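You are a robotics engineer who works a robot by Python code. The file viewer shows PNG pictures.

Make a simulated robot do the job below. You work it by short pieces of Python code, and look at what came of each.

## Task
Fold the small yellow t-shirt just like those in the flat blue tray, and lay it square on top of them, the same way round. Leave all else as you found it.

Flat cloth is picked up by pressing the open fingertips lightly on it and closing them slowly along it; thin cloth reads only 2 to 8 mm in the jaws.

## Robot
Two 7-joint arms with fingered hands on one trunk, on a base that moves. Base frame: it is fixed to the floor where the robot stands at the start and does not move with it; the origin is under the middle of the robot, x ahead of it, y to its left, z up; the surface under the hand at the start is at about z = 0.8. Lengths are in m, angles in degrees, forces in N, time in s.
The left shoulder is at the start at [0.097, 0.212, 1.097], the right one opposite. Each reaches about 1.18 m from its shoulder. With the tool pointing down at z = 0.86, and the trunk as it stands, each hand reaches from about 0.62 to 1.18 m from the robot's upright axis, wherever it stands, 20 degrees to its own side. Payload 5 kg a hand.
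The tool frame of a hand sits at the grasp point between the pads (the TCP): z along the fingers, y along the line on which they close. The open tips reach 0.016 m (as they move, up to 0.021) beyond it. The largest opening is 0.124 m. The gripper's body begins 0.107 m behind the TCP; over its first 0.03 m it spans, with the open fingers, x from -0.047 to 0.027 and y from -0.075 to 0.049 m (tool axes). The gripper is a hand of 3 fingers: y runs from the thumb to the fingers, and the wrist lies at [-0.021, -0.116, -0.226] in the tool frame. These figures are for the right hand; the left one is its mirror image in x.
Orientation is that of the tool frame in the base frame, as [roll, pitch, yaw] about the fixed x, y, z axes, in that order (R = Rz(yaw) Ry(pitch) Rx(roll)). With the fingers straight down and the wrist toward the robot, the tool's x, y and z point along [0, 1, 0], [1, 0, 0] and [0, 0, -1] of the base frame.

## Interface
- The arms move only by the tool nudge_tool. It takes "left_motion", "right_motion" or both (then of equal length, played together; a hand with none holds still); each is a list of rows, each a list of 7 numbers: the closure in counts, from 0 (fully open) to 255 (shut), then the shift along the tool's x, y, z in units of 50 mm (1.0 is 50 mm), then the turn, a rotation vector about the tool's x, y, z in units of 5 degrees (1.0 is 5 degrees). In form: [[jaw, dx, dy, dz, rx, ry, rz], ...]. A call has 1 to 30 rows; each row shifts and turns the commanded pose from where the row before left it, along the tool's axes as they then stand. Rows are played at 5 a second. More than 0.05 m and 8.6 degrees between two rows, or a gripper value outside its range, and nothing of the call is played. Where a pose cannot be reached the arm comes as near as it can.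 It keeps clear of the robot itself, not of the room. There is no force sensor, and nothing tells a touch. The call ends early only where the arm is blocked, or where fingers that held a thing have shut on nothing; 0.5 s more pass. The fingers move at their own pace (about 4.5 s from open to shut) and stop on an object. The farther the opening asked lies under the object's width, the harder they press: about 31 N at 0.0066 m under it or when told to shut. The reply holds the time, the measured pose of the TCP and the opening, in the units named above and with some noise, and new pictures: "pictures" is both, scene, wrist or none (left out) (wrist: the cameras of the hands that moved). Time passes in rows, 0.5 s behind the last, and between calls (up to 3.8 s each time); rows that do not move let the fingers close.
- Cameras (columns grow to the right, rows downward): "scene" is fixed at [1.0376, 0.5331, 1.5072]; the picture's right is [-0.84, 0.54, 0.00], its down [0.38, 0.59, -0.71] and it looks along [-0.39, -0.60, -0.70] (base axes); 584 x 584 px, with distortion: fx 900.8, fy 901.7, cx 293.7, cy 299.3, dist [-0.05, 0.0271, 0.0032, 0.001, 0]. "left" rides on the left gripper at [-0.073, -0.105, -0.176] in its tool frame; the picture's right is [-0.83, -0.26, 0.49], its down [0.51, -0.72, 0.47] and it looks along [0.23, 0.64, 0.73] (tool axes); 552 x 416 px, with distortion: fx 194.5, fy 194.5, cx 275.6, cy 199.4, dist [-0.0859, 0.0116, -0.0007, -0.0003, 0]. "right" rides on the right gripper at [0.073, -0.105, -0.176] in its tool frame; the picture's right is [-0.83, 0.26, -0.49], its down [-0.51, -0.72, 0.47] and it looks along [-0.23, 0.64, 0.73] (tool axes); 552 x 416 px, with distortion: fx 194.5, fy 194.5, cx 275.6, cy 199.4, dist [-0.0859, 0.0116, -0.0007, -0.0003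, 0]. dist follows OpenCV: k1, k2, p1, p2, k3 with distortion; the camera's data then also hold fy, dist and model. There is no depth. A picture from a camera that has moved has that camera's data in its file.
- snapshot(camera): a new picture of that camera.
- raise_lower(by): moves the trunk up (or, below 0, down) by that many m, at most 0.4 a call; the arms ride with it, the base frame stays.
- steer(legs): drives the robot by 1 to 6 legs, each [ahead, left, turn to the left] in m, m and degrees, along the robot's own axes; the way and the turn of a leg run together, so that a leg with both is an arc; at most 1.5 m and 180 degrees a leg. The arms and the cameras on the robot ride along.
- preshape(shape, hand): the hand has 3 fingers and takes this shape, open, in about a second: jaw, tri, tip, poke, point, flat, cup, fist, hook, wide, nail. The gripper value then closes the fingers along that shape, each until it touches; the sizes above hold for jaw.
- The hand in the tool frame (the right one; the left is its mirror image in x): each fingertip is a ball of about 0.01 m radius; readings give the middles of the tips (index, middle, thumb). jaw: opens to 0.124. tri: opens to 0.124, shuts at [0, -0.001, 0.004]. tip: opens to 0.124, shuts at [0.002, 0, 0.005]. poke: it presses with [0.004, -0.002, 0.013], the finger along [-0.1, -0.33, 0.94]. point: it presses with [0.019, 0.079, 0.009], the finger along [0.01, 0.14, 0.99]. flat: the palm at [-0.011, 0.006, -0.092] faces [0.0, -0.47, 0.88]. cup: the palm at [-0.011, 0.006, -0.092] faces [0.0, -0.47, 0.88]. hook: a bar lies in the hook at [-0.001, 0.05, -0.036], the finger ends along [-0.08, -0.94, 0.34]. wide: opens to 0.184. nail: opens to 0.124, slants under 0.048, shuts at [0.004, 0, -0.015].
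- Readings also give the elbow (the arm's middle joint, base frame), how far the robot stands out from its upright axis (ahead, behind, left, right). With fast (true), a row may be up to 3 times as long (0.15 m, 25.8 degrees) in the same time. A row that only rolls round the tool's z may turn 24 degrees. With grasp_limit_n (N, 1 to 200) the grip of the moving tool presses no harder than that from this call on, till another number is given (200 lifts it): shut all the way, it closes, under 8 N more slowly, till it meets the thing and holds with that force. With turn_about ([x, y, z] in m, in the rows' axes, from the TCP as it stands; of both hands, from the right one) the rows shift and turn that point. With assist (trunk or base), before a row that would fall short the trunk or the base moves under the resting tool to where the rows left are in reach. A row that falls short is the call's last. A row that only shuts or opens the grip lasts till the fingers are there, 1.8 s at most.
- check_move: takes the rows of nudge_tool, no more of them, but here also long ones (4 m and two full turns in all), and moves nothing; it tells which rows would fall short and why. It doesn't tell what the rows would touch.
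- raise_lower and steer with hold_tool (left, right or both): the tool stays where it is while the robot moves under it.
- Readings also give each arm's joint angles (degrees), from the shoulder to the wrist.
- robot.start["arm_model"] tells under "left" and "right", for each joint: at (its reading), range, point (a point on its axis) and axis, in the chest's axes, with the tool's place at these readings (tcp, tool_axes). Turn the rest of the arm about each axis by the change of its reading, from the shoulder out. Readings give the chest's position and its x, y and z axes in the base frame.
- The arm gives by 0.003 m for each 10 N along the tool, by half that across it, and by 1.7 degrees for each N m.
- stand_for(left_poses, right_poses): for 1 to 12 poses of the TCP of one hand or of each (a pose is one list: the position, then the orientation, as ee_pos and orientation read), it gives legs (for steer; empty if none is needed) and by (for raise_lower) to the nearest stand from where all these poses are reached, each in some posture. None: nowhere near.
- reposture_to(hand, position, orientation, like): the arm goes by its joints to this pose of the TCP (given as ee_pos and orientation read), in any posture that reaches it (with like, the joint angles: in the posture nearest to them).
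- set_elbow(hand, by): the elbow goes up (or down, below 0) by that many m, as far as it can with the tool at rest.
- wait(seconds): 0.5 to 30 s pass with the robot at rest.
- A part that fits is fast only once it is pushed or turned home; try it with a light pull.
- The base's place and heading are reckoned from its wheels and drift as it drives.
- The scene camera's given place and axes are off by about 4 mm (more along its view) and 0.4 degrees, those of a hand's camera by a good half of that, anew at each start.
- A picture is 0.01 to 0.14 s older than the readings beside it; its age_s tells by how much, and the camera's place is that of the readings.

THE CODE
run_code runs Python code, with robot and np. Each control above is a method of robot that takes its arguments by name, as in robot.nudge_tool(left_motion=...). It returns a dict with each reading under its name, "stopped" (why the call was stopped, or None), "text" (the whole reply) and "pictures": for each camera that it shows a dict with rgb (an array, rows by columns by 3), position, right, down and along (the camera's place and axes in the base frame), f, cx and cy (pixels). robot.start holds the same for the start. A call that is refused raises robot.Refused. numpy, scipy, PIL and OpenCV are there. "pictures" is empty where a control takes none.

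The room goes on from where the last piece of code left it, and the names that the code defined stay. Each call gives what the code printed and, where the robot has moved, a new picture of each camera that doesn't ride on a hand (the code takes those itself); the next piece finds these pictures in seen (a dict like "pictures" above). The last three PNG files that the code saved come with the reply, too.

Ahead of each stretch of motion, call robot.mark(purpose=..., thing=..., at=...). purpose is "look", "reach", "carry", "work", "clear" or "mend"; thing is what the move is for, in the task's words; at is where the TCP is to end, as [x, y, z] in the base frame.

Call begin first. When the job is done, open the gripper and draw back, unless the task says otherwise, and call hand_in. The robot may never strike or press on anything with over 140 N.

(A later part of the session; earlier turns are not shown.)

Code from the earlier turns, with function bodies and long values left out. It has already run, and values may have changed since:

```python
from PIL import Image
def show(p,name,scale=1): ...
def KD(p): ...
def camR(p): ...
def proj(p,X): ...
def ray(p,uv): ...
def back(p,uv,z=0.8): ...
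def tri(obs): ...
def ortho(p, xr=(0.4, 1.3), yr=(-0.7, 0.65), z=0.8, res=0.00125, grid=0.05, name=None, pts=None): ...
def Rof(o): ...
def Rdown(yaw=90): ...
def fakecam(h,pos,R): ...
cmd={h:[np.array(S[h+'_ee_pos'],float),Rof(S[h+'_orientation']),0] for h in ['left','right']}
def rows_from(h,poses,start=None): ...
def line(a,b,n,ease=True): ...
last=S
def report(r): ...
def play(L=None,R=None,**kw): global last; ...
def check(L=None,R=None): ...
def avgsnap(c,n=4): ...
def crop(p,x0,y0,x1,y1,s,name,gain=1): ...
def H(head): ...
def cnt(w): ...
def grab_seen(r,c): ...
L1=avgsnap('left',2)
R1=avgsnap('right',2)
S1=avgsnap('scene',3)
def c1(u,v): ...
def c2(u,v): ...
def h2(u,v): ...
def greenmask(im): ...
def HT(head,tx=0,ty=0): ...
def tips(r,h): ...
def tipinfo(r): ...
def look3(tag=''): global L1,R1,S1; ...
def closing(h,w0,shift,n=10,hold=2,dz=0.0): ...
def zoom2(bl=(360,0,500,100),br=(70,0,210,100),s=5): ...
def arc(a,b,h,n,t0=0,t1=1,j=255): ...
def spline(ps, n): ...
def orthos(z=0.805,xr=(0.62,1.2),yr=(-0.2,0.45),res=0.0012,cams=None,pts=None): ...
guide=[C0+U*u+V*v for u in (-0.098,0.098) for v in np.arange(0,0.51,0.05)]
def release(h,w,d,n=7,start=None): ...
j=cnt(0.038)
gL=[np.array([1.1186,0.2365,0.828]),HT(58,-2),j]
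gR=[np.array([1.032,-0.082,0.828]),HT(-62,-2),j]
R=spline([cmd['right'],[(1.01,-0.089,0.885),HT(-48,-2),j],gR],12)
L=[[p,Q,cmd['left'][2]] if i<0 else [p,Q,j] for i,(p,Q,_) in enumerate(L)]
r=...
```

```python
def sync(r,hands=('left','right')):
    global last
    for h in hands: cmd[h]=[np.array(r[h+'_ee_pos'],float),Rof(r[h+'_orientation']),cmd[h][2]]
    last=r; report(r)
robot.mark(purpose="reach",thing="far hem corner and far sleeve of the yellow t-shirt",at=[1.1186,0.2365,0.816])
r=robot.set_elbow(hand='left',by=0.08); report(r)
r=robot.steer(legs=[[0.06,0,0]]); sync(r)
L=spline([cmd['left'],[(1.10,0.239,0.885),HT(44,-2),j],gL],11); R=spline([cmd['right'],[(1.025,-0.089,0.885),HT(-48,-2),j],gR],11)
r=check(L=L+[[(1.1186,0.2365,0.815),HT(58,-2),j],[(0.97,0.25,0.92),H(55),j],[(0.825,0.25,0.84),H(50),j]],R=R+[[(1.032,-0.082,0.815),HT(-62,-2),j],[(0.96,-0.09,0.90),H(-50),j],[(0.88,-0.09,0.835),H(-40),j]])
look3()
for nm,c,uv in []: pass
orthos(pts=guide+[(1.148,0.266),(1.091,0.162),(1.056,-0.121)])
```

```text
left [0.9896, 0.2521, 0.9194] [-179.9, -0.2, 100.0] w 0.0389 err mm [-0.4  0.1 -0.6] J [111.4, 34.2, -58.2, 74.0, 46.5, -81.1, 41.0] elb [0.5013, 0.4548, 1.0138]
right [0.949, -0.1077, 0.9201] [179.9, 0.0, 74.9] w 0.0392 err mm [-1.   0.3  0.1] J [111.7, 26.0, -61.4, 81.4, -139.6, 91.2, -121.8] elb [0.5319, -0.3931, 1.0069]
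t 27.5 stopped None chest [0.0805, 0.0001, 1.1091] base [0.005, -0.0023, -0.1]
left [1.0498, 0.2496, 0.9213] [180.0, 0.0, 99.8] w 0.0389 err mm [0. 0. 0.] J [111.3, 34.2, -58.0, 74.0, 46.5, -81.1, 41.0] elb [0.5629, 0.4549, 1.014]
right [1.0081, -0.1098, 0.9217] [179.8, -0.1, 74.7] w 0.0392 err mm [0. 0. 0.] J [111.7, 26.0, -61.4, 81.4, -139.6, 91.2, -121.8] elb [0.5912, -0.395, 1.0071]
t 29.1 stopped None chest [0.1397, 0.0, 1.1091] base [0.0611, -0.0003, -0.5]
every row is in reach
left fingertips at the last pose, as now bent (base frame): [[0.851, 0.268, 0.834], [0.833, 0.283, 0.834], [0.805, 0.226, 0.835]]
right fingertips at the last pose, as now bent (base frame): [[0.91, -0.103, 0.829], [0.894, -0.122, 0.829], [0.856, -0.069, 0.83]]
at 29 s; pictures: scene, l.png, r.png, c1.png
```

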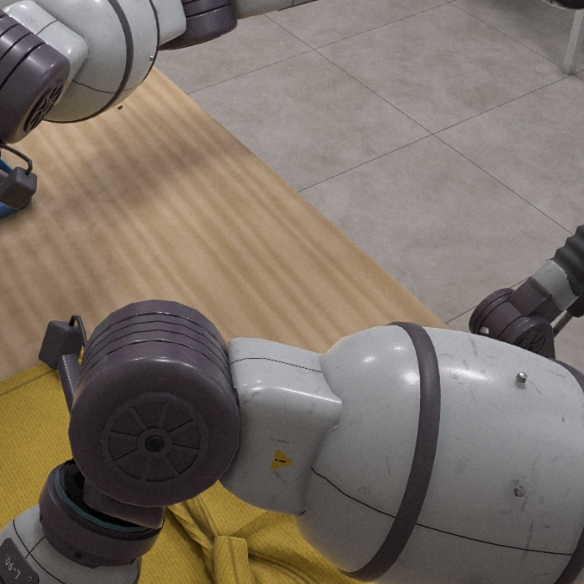

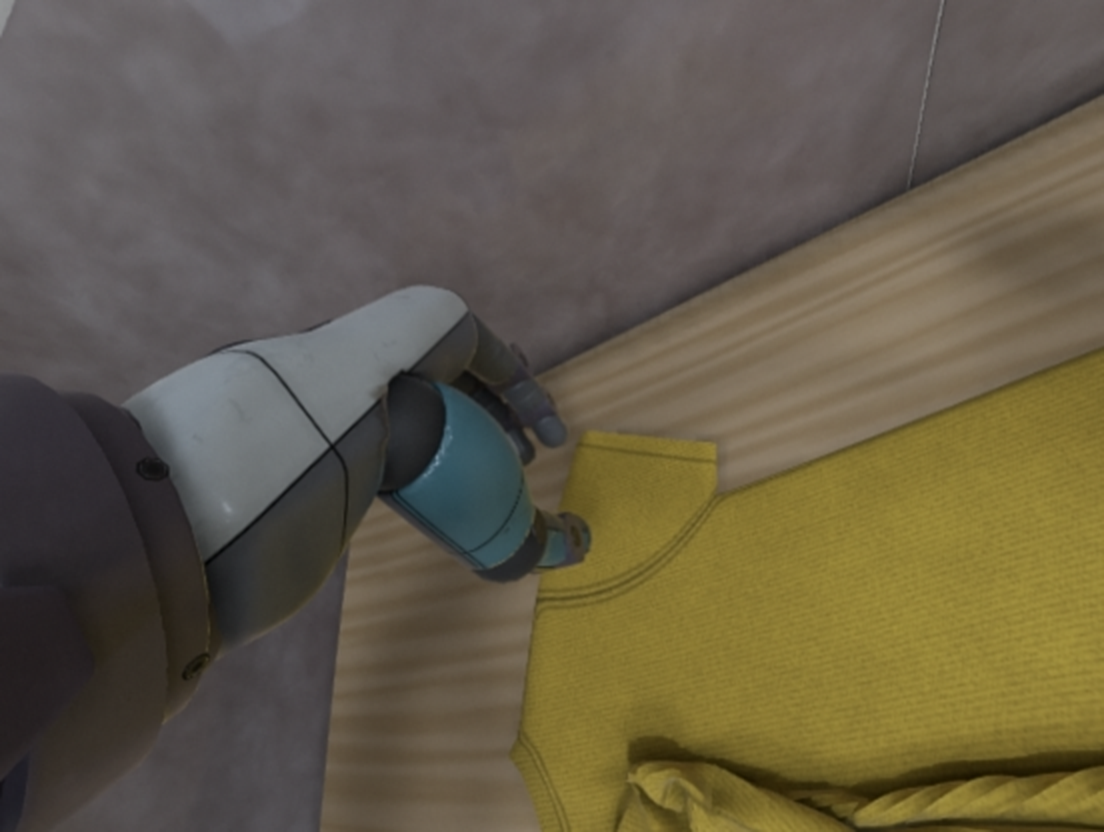

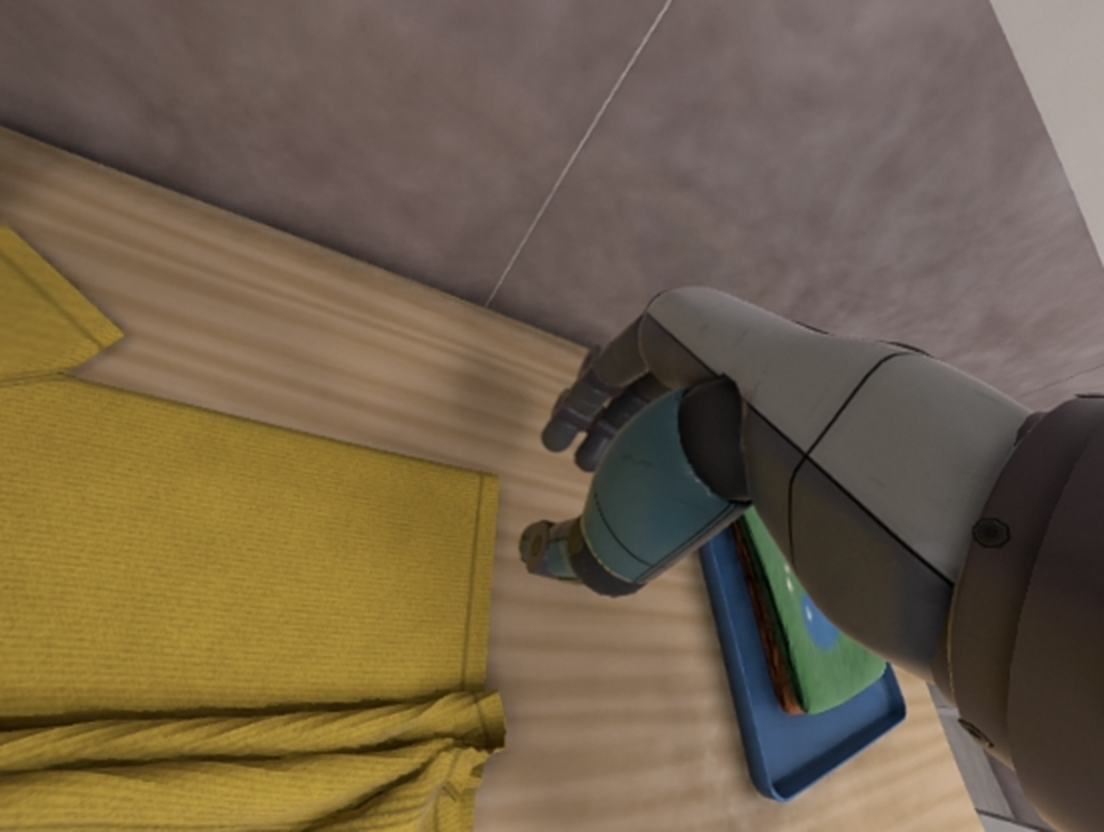

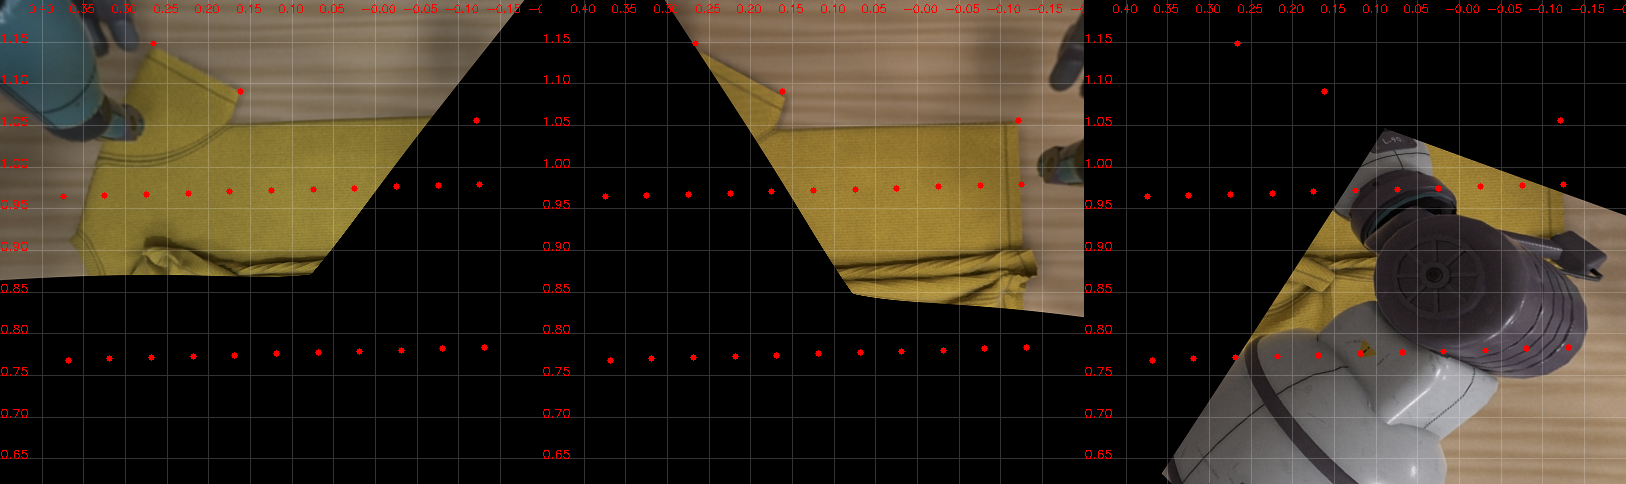

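```python
r=play(L=L,R=R); tipinfo(r); look3()
def marktips(r,z=0.803):
    ims=[]
    for h,c in (('left',L1),('right',R1)):
        t=tips(r,h); ctr=t.mean(0)
        ims.append(ortho(c,xr=(ctr[0]-0.09,ctr[0]+0.09),yr=(ctr[1]-0.09,ctr[1]+0.09),z=z,res=0.0003,pts=t)[:595,:595])
    Image.fromarray(np.hstack(ims)).save('c1.png')
marktips(r)
```

```text
left [1.1195, 0.2365, 0.8265] [177.8, -0.1, 148.0] w 0.0364 err mm [ 0.9  0.  -1.5] J [113.2, 14.3, -63.2, 43.2, 25.6, -90.7, 80.1] elb [0.622, 0.2968, 1.0112]
right [1.0332, -0.0823, 0.8264] [178.3, 0.1, 28.2] w 0.0375 err mm [ 1.2 -0.3 -1.6] J [120.8, 12.7, -87.3, 60.0, -132.0, 101.0, -74.5] elb [0.6299, -0.2829, 1.059]
t 31.8 stopped None chest [0.1412, -0.0005, 1.1086] base [0.0613, -0.0003, -0.5]
   left tool [[-0.0083, 0.0285, 0.0047], [0.0161, 0.0277, 0.0048], [-0.0004, -0.0298, 0.0037]] z [0.8229 0.8228 0.8217]
   right tool [[0.0093, 0.029, 0.0053], [-0.0165, 0.0279, 0.0064], [0.0002, -0.0299, 0.0039]] z [0.8219 0.8209 0.8216]
at 32 s; pictures: scene, l.png, r.png, c1.png
```

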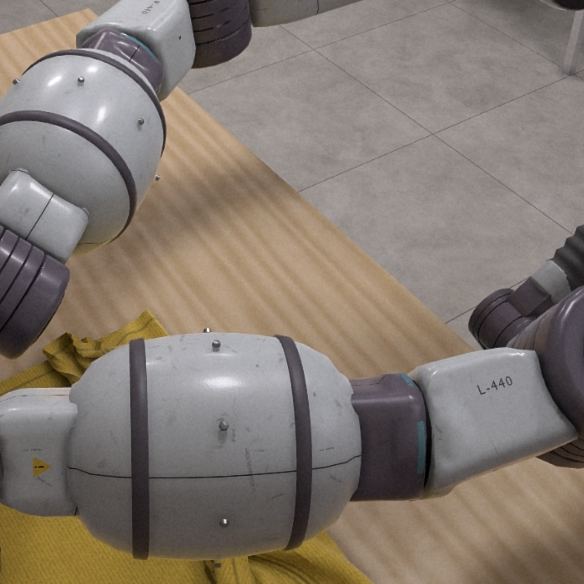

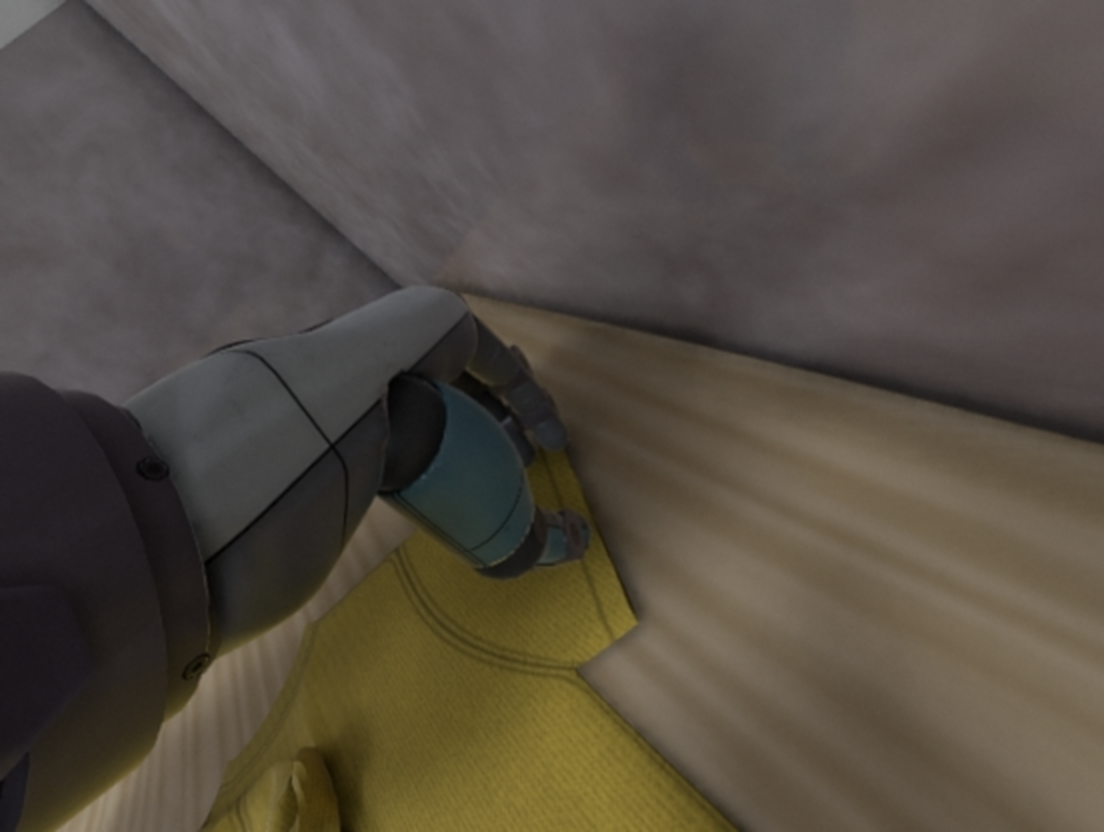

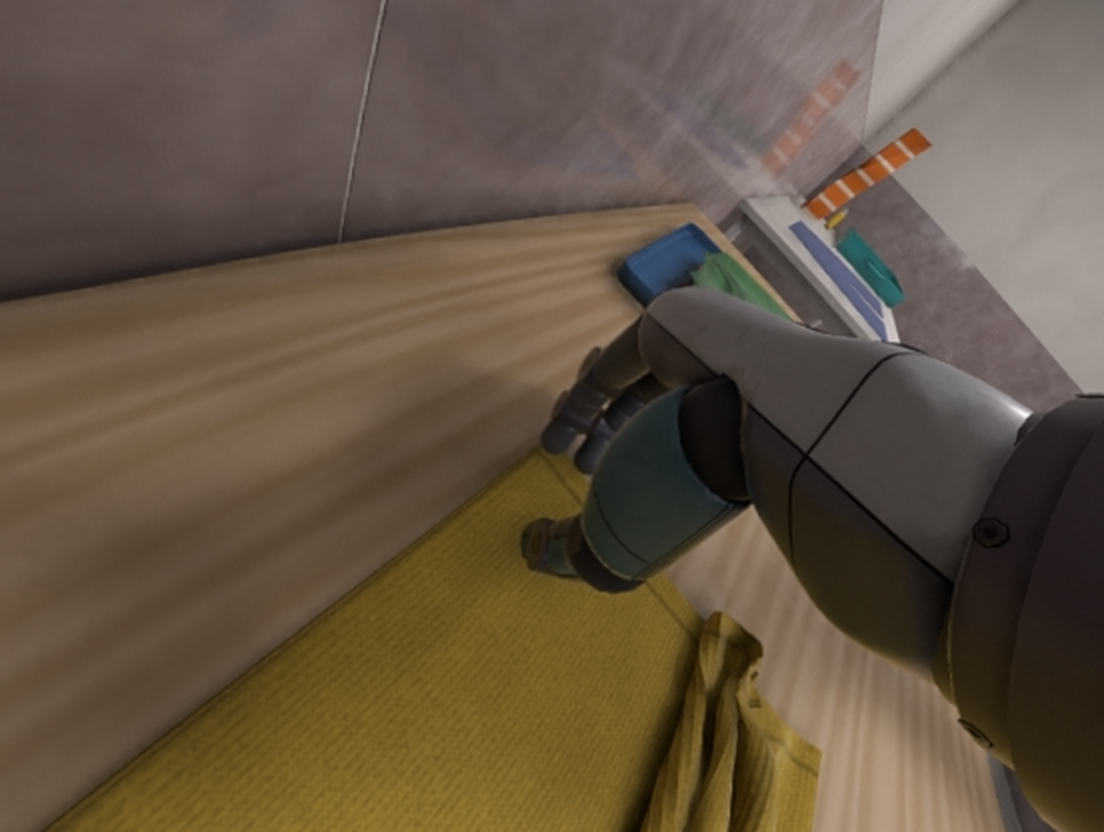

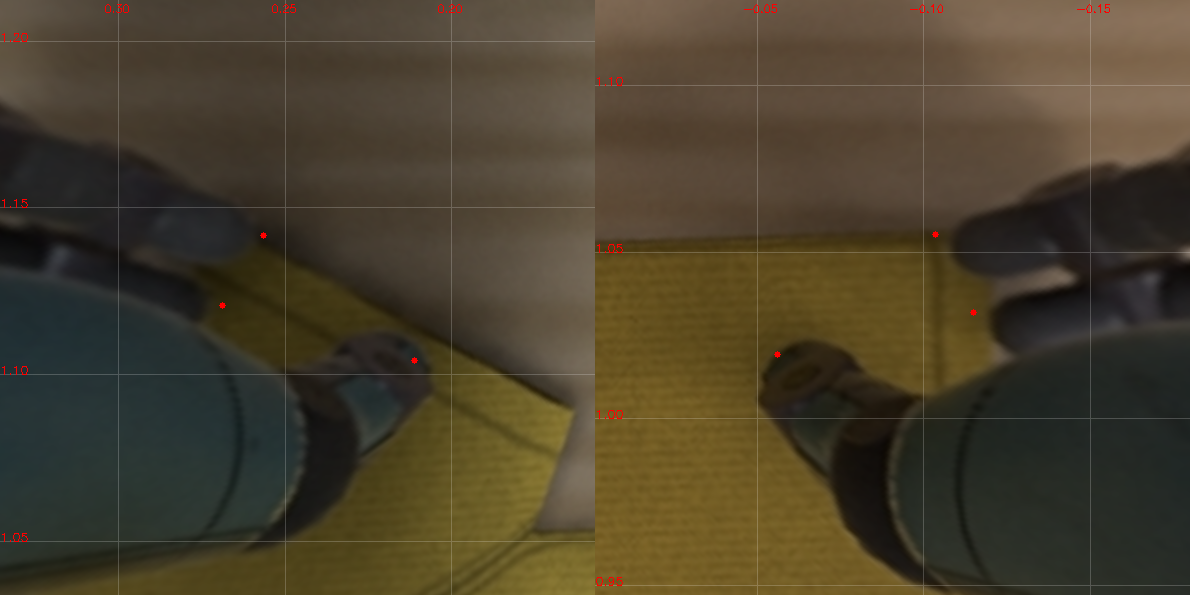

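```python
r=play(L=line(cmd['left'],[(1.115,0.236,0.8155),HT(58,-1.5),j],3),R=line(cmd['right'],[(1.028,-0.081,0.8155),HT(-62,-2),j],3)); tipinfo(r)
lag={h:r[h+'_ee_pos'][2]-cmd[h][0][2] for h in cmd}; print(lag)
if all(0.0008<v<0.005 for v in lag.values()):
    r=play(L=closing('left',0.038,-0.002,n=9,dz=0.0005),R=closing('right',0.038,-0.004,n=9,dz=0.0005)); tipinfo(r)
look3()
```

```text
left [1.1161, 0.2361, 0.8181] [178.5, 0.1, 148.0] w 0.0367 err mm [1.1 0.1 2.6] J [112.4, 14.6, -62.8, 43.9, 25.8, -90.6, 80.4] elb [0.6211, 0.3, 1.005]
right [1.0289, -0.0803, 0.8164] [178.4, -0.1, 28.2] w 0.0375 err mm [0.9 0.7 0.9] J [120.1, 12.9, -87.5, 60.7, -132.1, 100.7, -73.7] elb [0.629, -0.285, 1.0528]
t 32.9 stopped None chest [0.1404, -0.0001, 1.1086] base [0.0613, -0.0002, -0.5]
   left tool [[-0.0083, 0.0285, 0.0047], [0.0161, 0.0277, 0.0048], [-0.0004, -0.0295, 0.0042]] z [0.8142 0.814  0.8131]
   right tool [[0.0093, 0.029, 0.0053], [-0.0165, 0.0279, 0.0064], [0.0005, -0.0289, 0.0036]] z [0.8119 0.8108 0.812 ]
{'left': np.float64(0.0026000000000000467), 'right': np.float64(0.0009000000000000119)}
left [1.1144, 0.2348, 0.8166] [178.4, -0.1, 148.0] w 0.0006 err mm [0.5 0.5 0.6] J [112.2, 14.7, -62.9, 44.4, 25.7, -91.0, 80.6] elb [0.62, 0.3009, 1.004]
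right [1.0266, -0.0779, 0.8158] [178.3, 0.0, 28.2] w 0.0 err mm [ 0.5 -0.4 -0.2] J [120.1, 12.9, -87.6, 61.2, -132.1, 101.1, -73.3] elb [0.629, -0.285, 1.052]
t 37.0 stopped None chest [0.1409, -0.0001, 1.1084] base [0.0613, -0.0003, -0.5]
   left tool [[-0.0118, 0.0006, 0.0009], [0.0156, 0.0086, 0.003], [0.0029, 0.0016, -0.0011]] z [0.8157 0.8139 0.8177]
   right tool [[0.0091, 0.0062, 0.0065], [-0.0154, 0.0018, 0.0042], [-0.001, -0.0027, 0.0029]] z [0.8095 0.8117 0.8128]
at 37 s; pictures: scene, l.png, r.png
```

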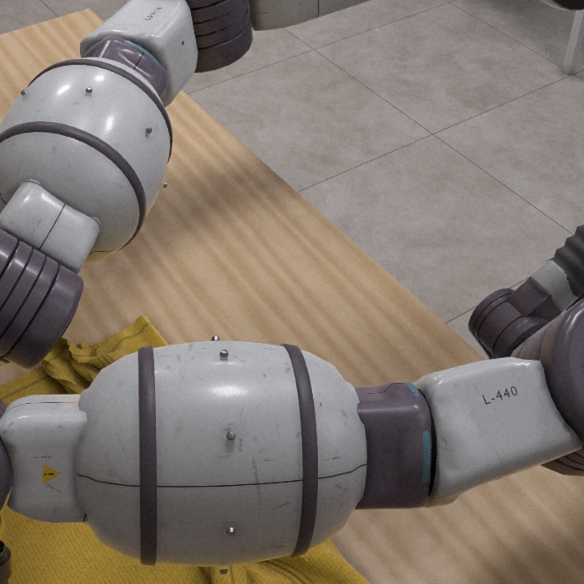

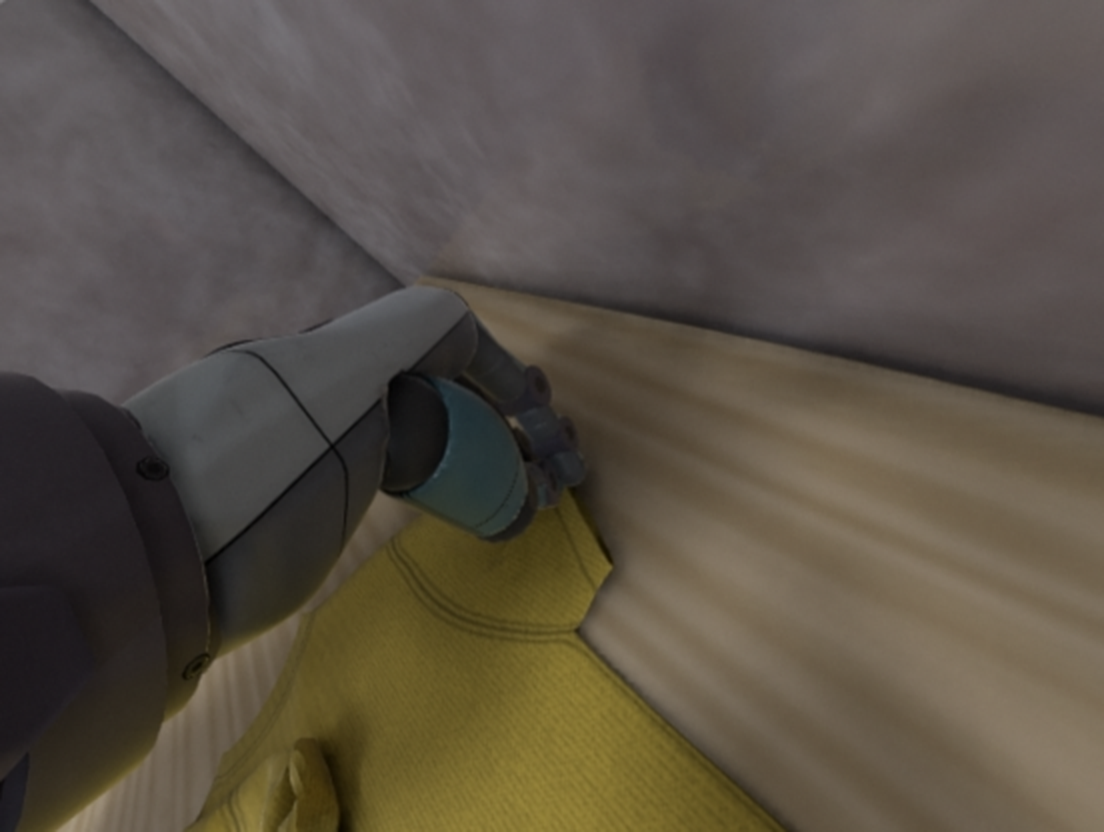

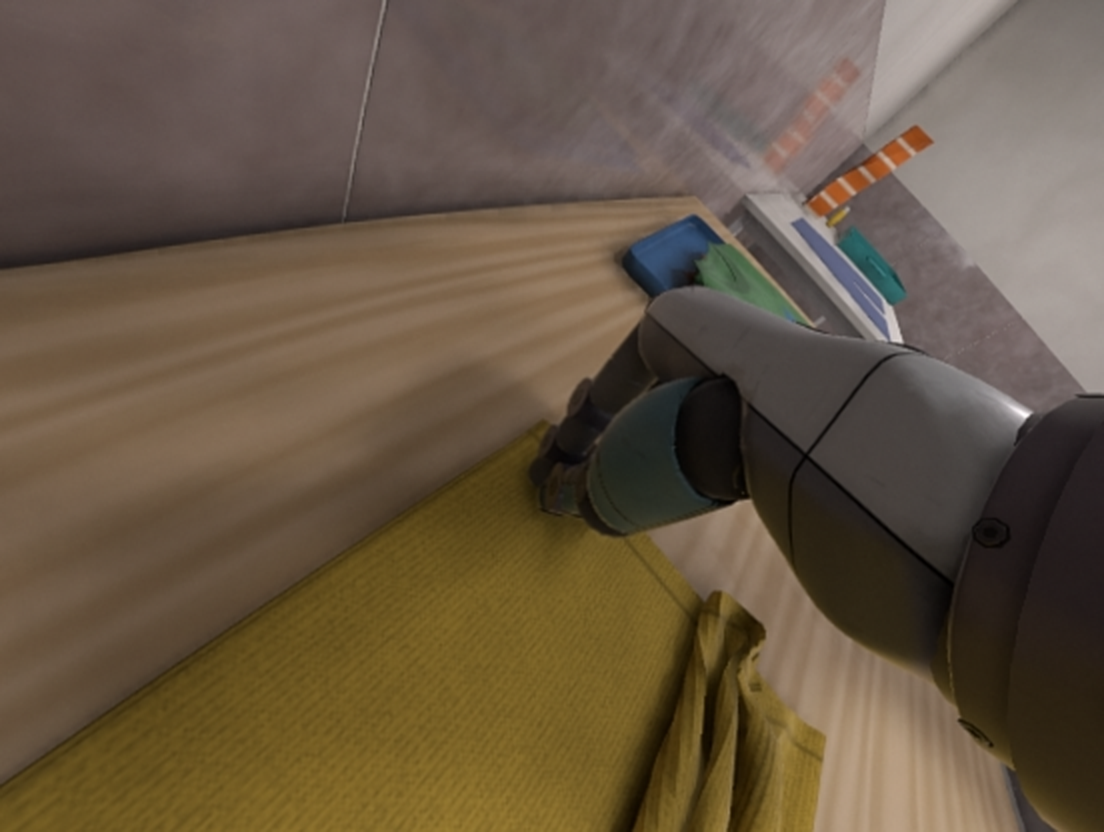

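```python
crop(L1,220,180,340,330,7,'c1.png',2.0)
crop(R1,230,170,350,300,7,'c2.png',2.0)
```

```text
at 37 s; pictures: c1.png, c2.png
```

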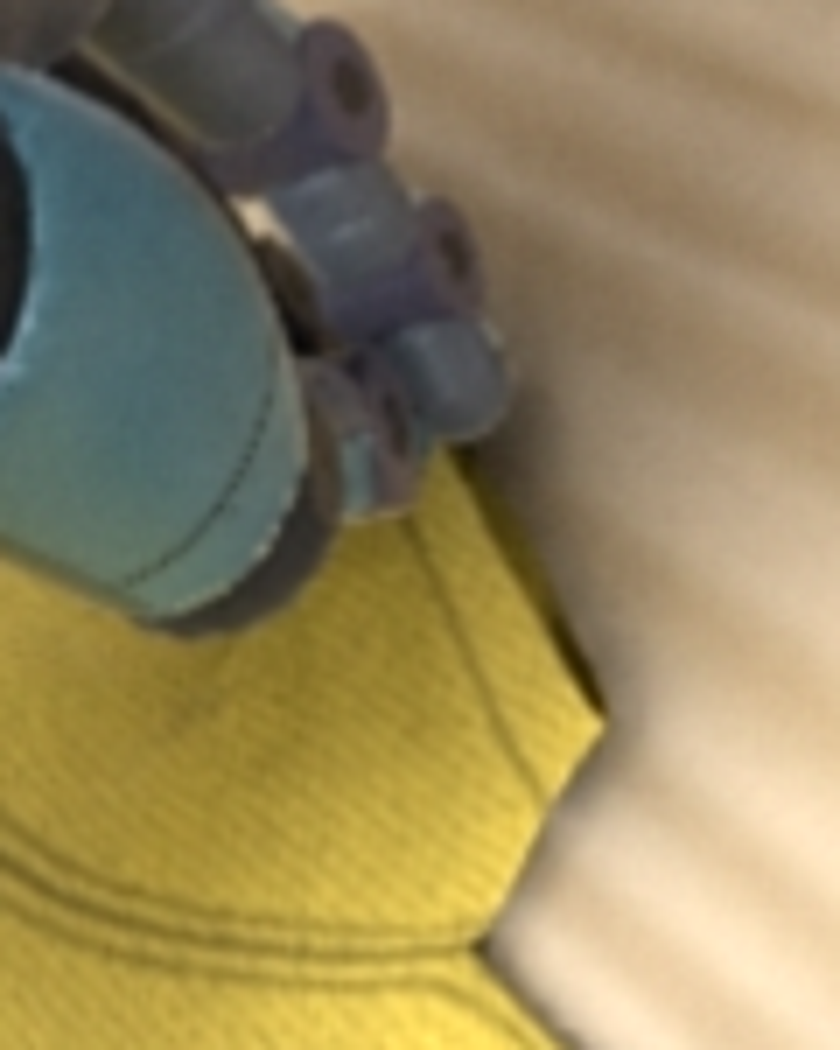

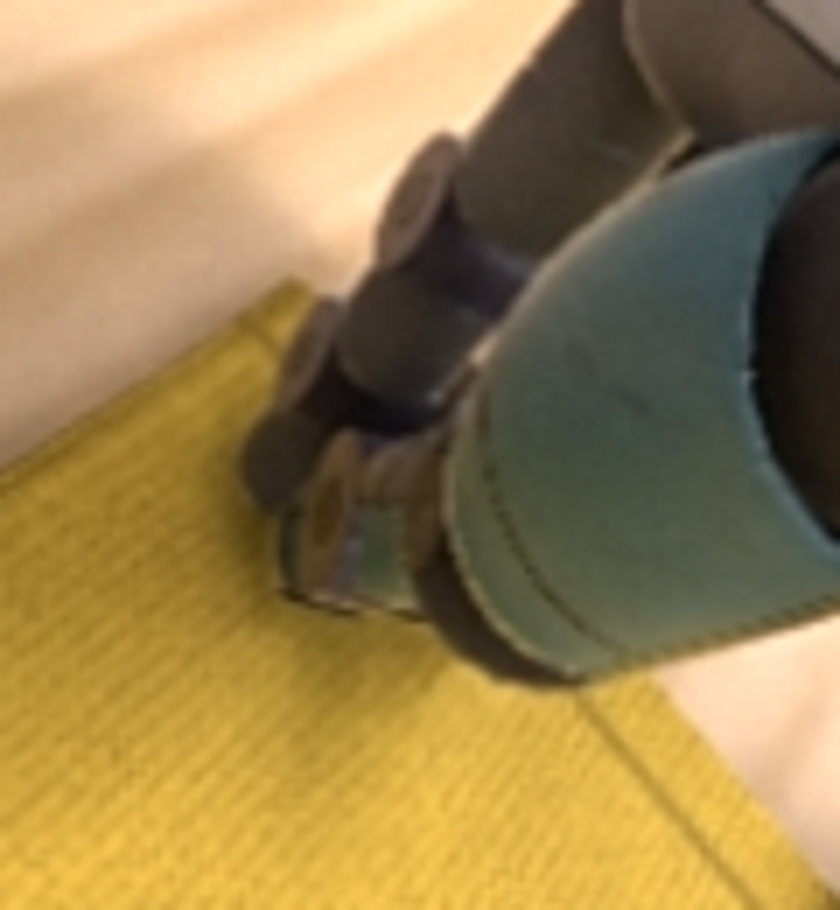

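```python
robot.mark(purpose="mend",thing="pinch the far hem corner of the yellow t-shirt again",at=[1.027,-0.079,0.814])
j=cnt(0.040); Q=HT(-62,-2)
R=[[np.array([1.027,-0.079,0.821]),Q,255],[np.array([1.027,-0.079,0.824]),Q,j]]+[[np.array([1.0275,-0.0805,0.824]),Q,j]]*3+[[np.array([1.028,-0.0808,z]),Q,j] for z in (0.821,0.817,0.814,0.8125)]
r=play(R=R); tipinfo(r)
lag=r['right_ee_pos'][2]-cmd['right'][0][2]; print(lag,r['right_width'])
if 0.002<lag<0.006 and r['right_width']>0.034:
    r=play(R=closing('right',0.040,-0.004,n=10,dz=0.0)); tipinfo(r)
look3(); crop(R1,200,170,380,330,6,'c2.png',2.0)
```

```text
left [1.1139, 0.2351, 0.817] [178.4, 0.0, 148.0] w 0.0 err mm [-0.   0.8  1. ] J [112.2, 14.7, -62.9, 44.4, 25.7, -90.9, 80.6] elb [0.62, 0.3009, 1.004]
right [1.029, -0.0805, 0.8161] [178.5, -0.1, 28.3] w 0.0375 err mm [1.  0.3 3.6] J [120.1, 12.9, -87.6, 60.6, -132.0, 100.5, -73.7] elb [0.6291, -0.285, 1.0532]
t 39.0 stopped None chest [0.1401, -0.0001, 1.1086] base [0.0613, -0.0003, -0.4]
   left tool [[-0.0132, -0.0018, 0.0009], [0.0146, 0.0082, 0.0035], [0.001, 0.0054, -0.0012]] z [0.8161 0.8137 0.8184]
   right tool [[0.0085, 0.0296, 0.0048], [-0.0156, 0.0289, 0.005], [0.0, -0.029, 0.0042]] z [0.8121 0.8118 0.8111]
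0.0036000000000000476 0.0375
left [1.1142, 0.2351, 0.8166] [178.4, 0.0, 148.0] w 0.0 err mm [0.3 0.8 0.6] J [112.2, 14.7, -62.9, 44.4, 25.7, -90.9, 80.6] elb [0.62, 0.3009, 1.004]
right [1.0273, -0.0772, 0.8142] [178.1, -0.1, 28.3] w 0.0039 err mm [1.2 0.1 1.7] J [120.1, 12.8, -87.8, 61.1, -132.2, 100.8, -73.2] elb [0.6291, -0.2839, 1.0522]
t 42.2 stopped None chest [0.1406, 0.0001, 1.1085] base [0.0613, -0.0002, -0.4]
   left tool [[-0.0132, -0.0018, 0.0009], [0.0146, 0.0082, 0.0035], [0.001, 0.0054, -0.0012]] z [0.8157 0.8133 0.818 ]
   right tool [[0.0025, 0.011, 0.0036], [-0.0153, 0.0071, 0.0024], [-0.0006, -0.0071, 0.001]] z [0.811 0.812 0.813]
at 42 s; pictures: scene, l.png, r.png, c2.png
```

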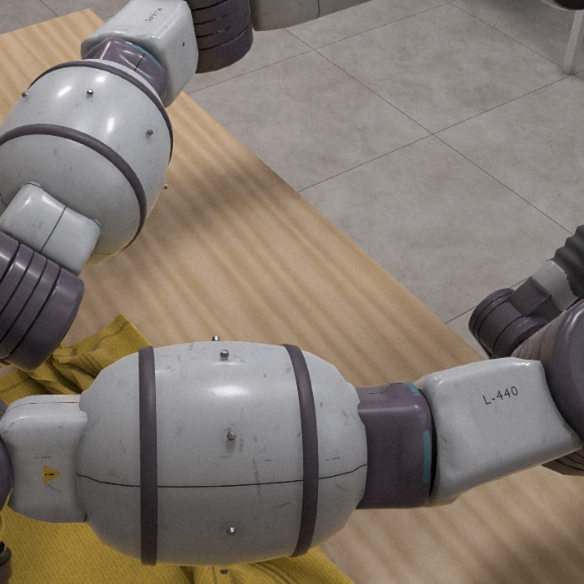

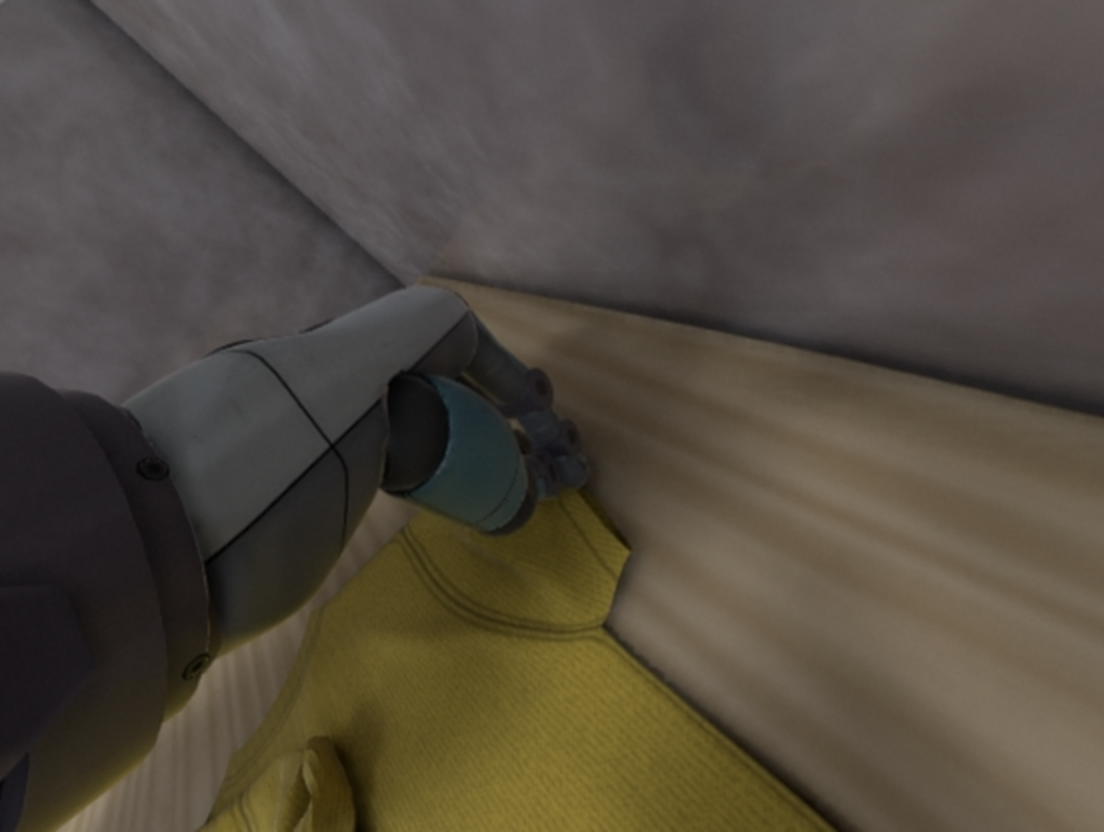

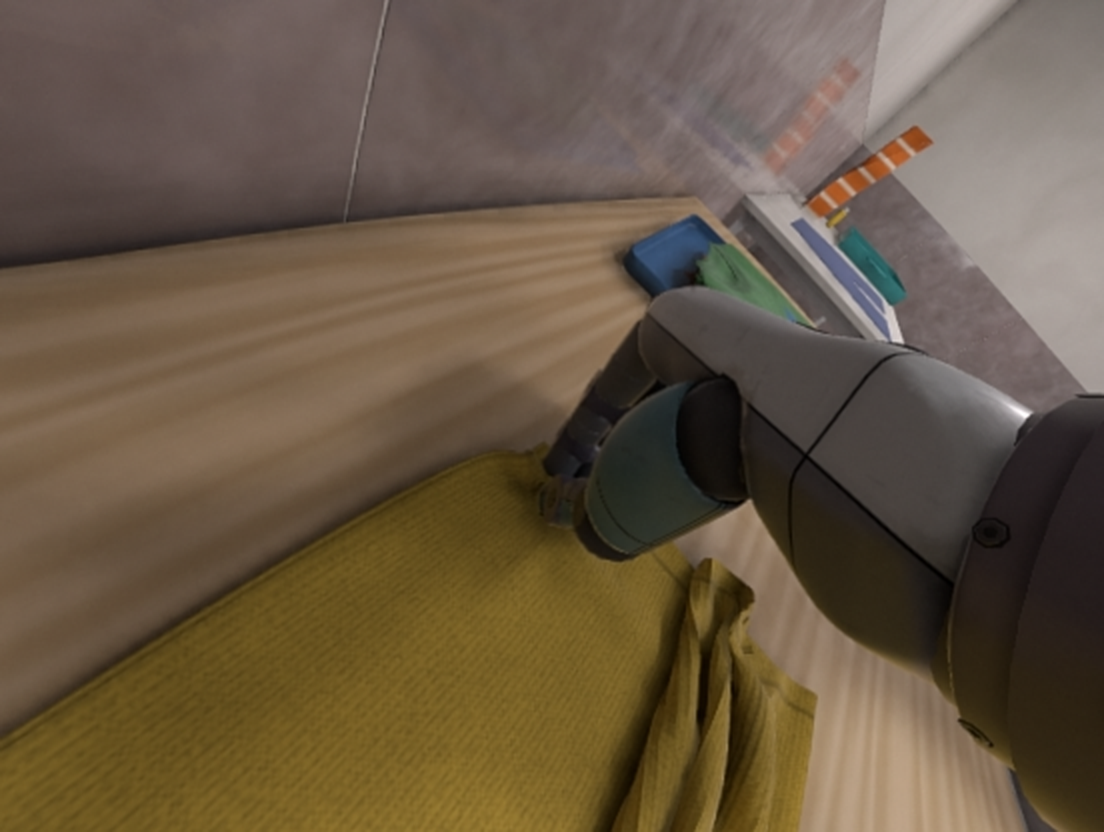

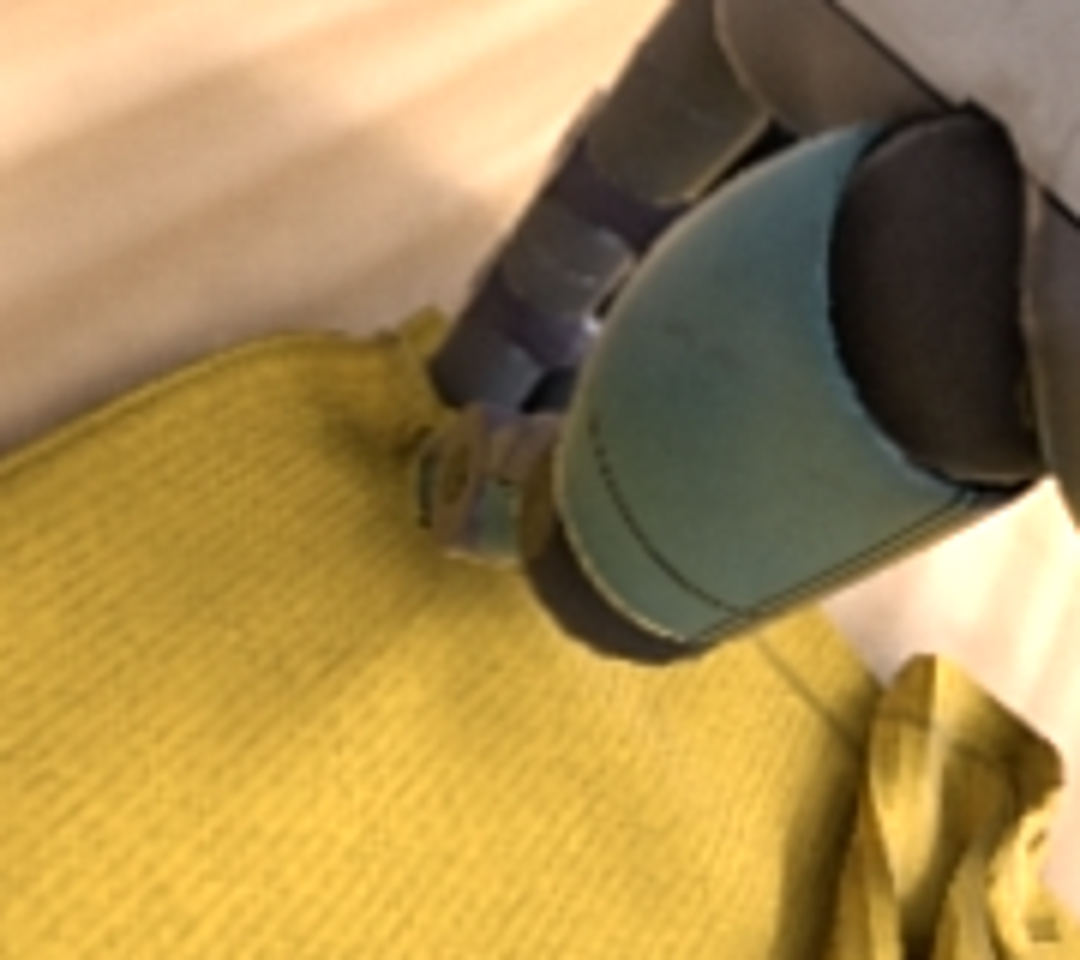

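```python
orthos(pts=guide+[(1.148,0.266),(1.091,0.162),(1.056,-0.121)])
Image.open('c1.png').save('c3.png')
robot.mark(purpose="work",thing="fold the far side of the yellow t-shirt in",at=[0.83,0.25,0.84])
r=play(L=line(cmd['left'],[(1.108,0.235,0.845),HT(56,-1),255],4),R=line(cmd['right'],[(1.021,-0.079,0.838),HT(-60,-1),255],4)); tipinfo(r)
L1=avgsnap('left',2);R1=avgsnap('right',2)
a=np.clip(np.hstack([L1['rgb'],R1['rgb']])*1.6,0,255).astype(np.uint8); Image.fromarray(a).resize((1656,624),Image.BICUBIC).save('c2.png')
crop(L1,200,180,380,350,6,'c1.png',2.0)
```

```text
left [1.1088, 0.2351, 0.8441] [178.8, -0.1, 146.3] w 0.0 err mm [ 0.8  0.1 -0.9] J [113.0, 16.4, -61.8, 48.1, 26.3, -93.1, 78.7] elb [0.619, 0.3151, 1.0108]
right [1.0217, -0.0796, 0.8369] [179.1, 0.2, 30.2] w 0.0 err mm [ 0.7 -0.6 -1.1] J [121.5, 14.4, -87.1, 63.7, -130.8, 101.6, -75.0] elb [0.628, -0.2971, 1.064]
t 43.5 stopped None chest [0.1411, -0.0003, 1.1086] base [0.0613, -0.0003, -0.5]
   left tool [[-0.0132, -0.0018, 0.0009], [0.0146, 0.0082, 0.0035], [0.001, 0.0054, -0.0012]] z [0.8431 0.8408 0.8454]
   right tool [[0.0088, 0.0117, 0.005], [-0.0165, 0.0066, 0.0018], [0.0004, -0.0063, 0.0018]] z [0.8321 0.8353 0.835 ]
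at 44 s; pictures: scene, c3.png, c2.png, c1.png
```

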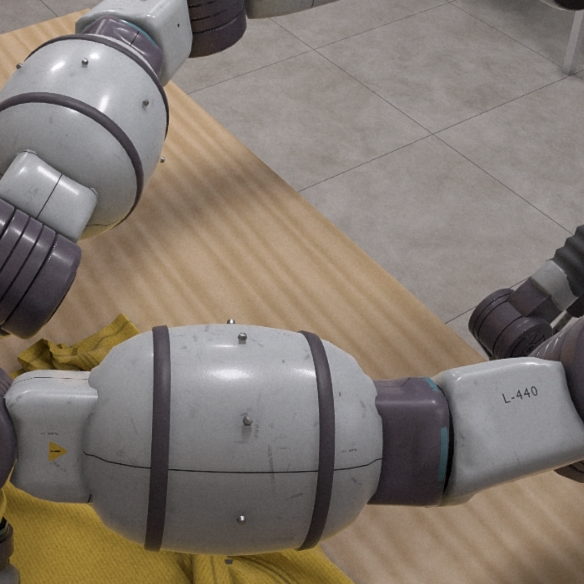

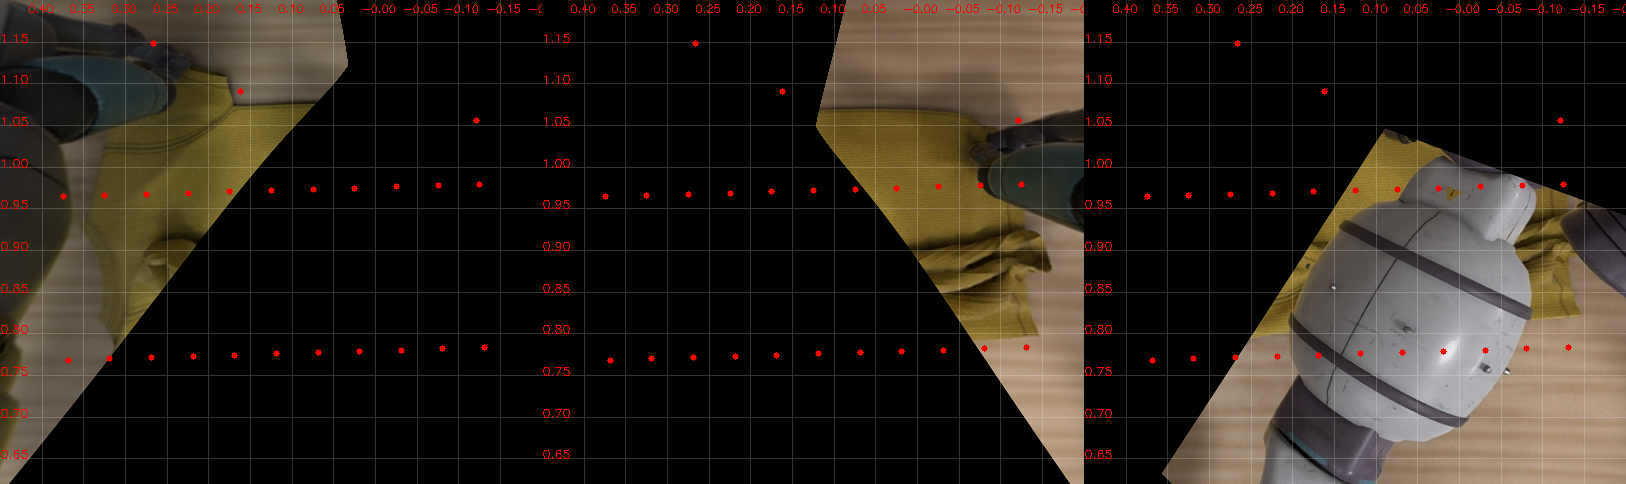

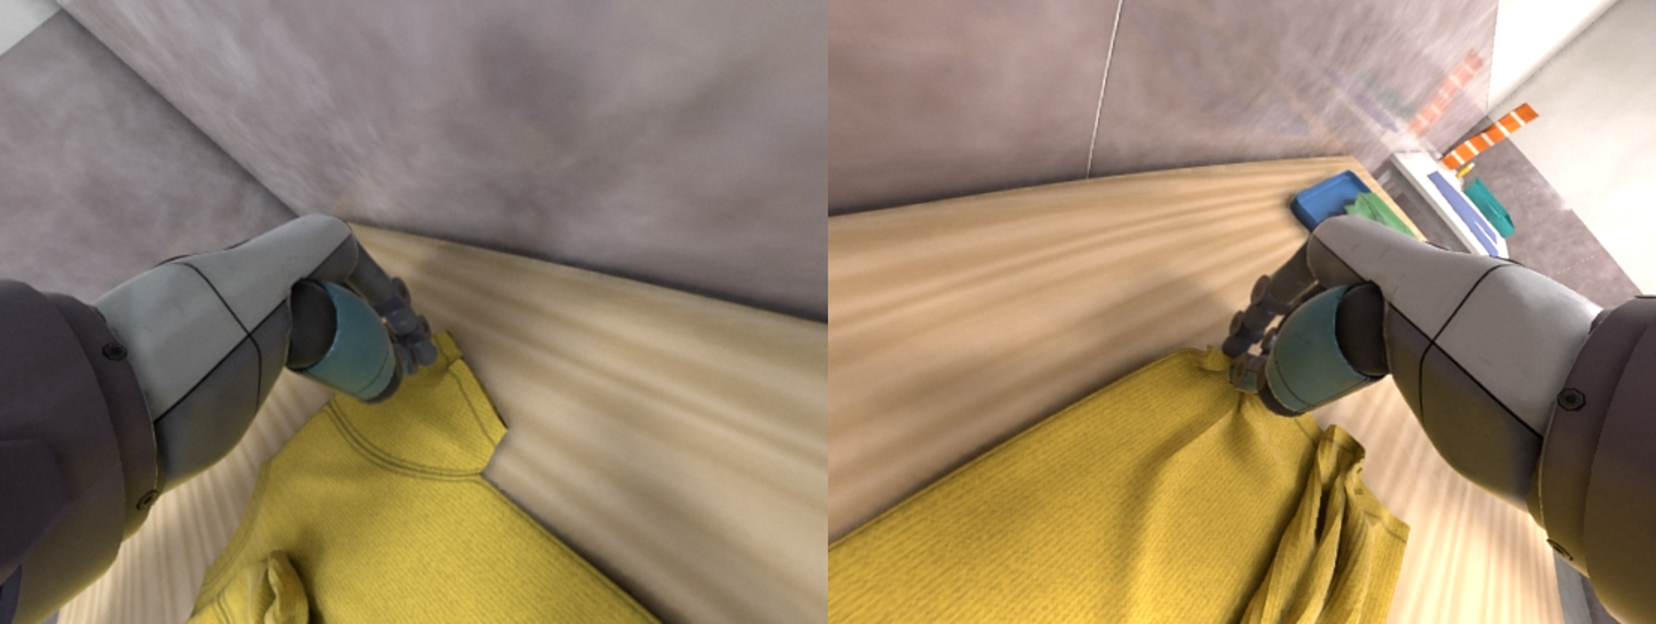

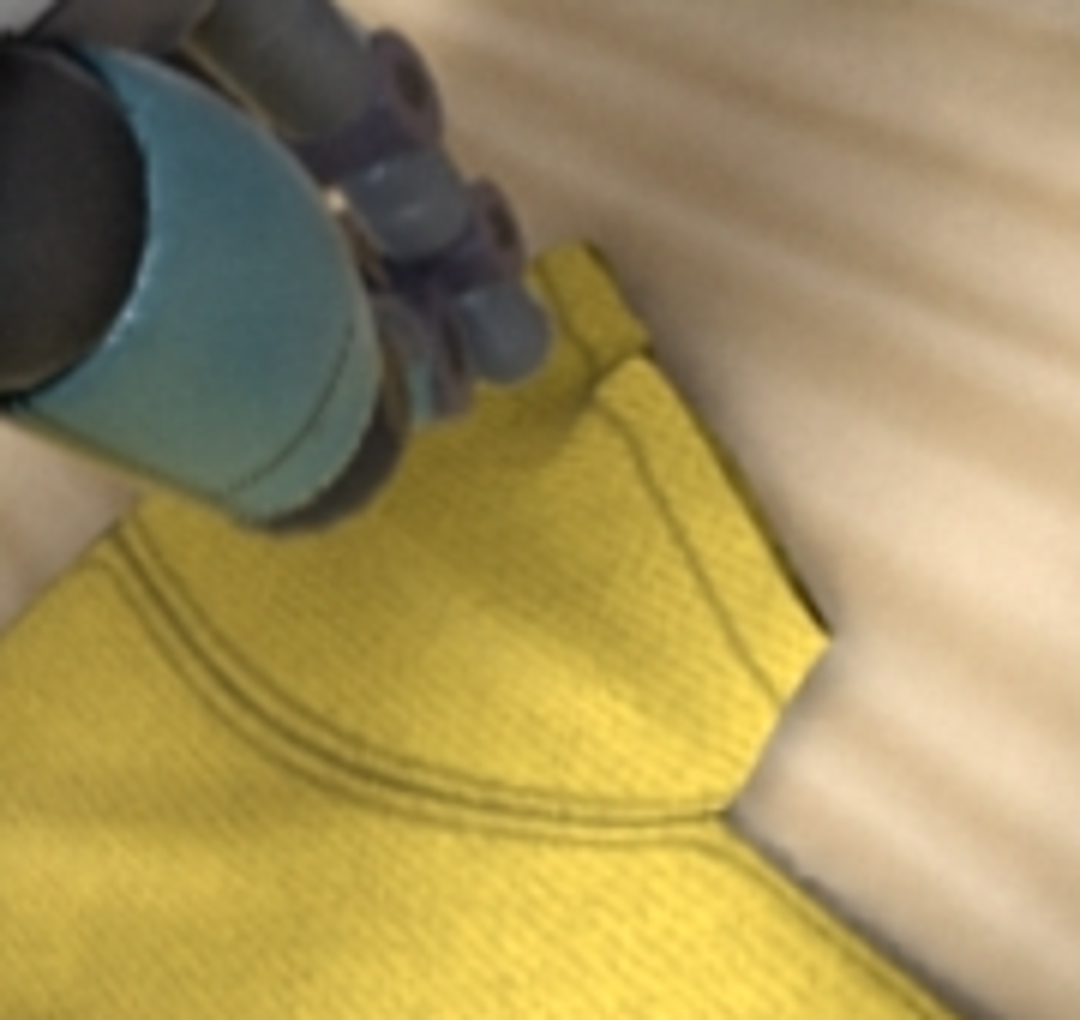

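```python
def cc(u,v,x0,y0,s): return (x0+(u+.5)/s-.5,y0+(v+.5)/s-.5)
for nm,uv in [('K',(588,240)),('pleat',(645,355)),('lo',(832,640)),('pit',(728,812)),('sh',(115,530))]:
    print(nm,back(L1,cc(*uv,200,180,6),0.804)[0])
a=ortho(L1,xr=(0.85,1.2),yr=(0.08,0.42),z=0.804,res=0.0005)
b=ortho(R1,xr=(0.77,1.12),yr=(-0.2,0.14),z=0.804,res=0.0005)
Image.fromarray(np.clip(np.hstack([a[:699,:679],b[:699,:679]])*1.5,0,255).astype(np.uint8)).save('c1.png')
```

```text
K [1.1467 0.2506 0.804 ]
pleat [1.1309 0.2235 0.804 ]
lo [1.1044 0.1642 0.804 ]
pit [1.0713 0.1645 0.804 ]
sh [1.0265 0.3226 0.804 ]
at 44 s; pictures: c1.png
```

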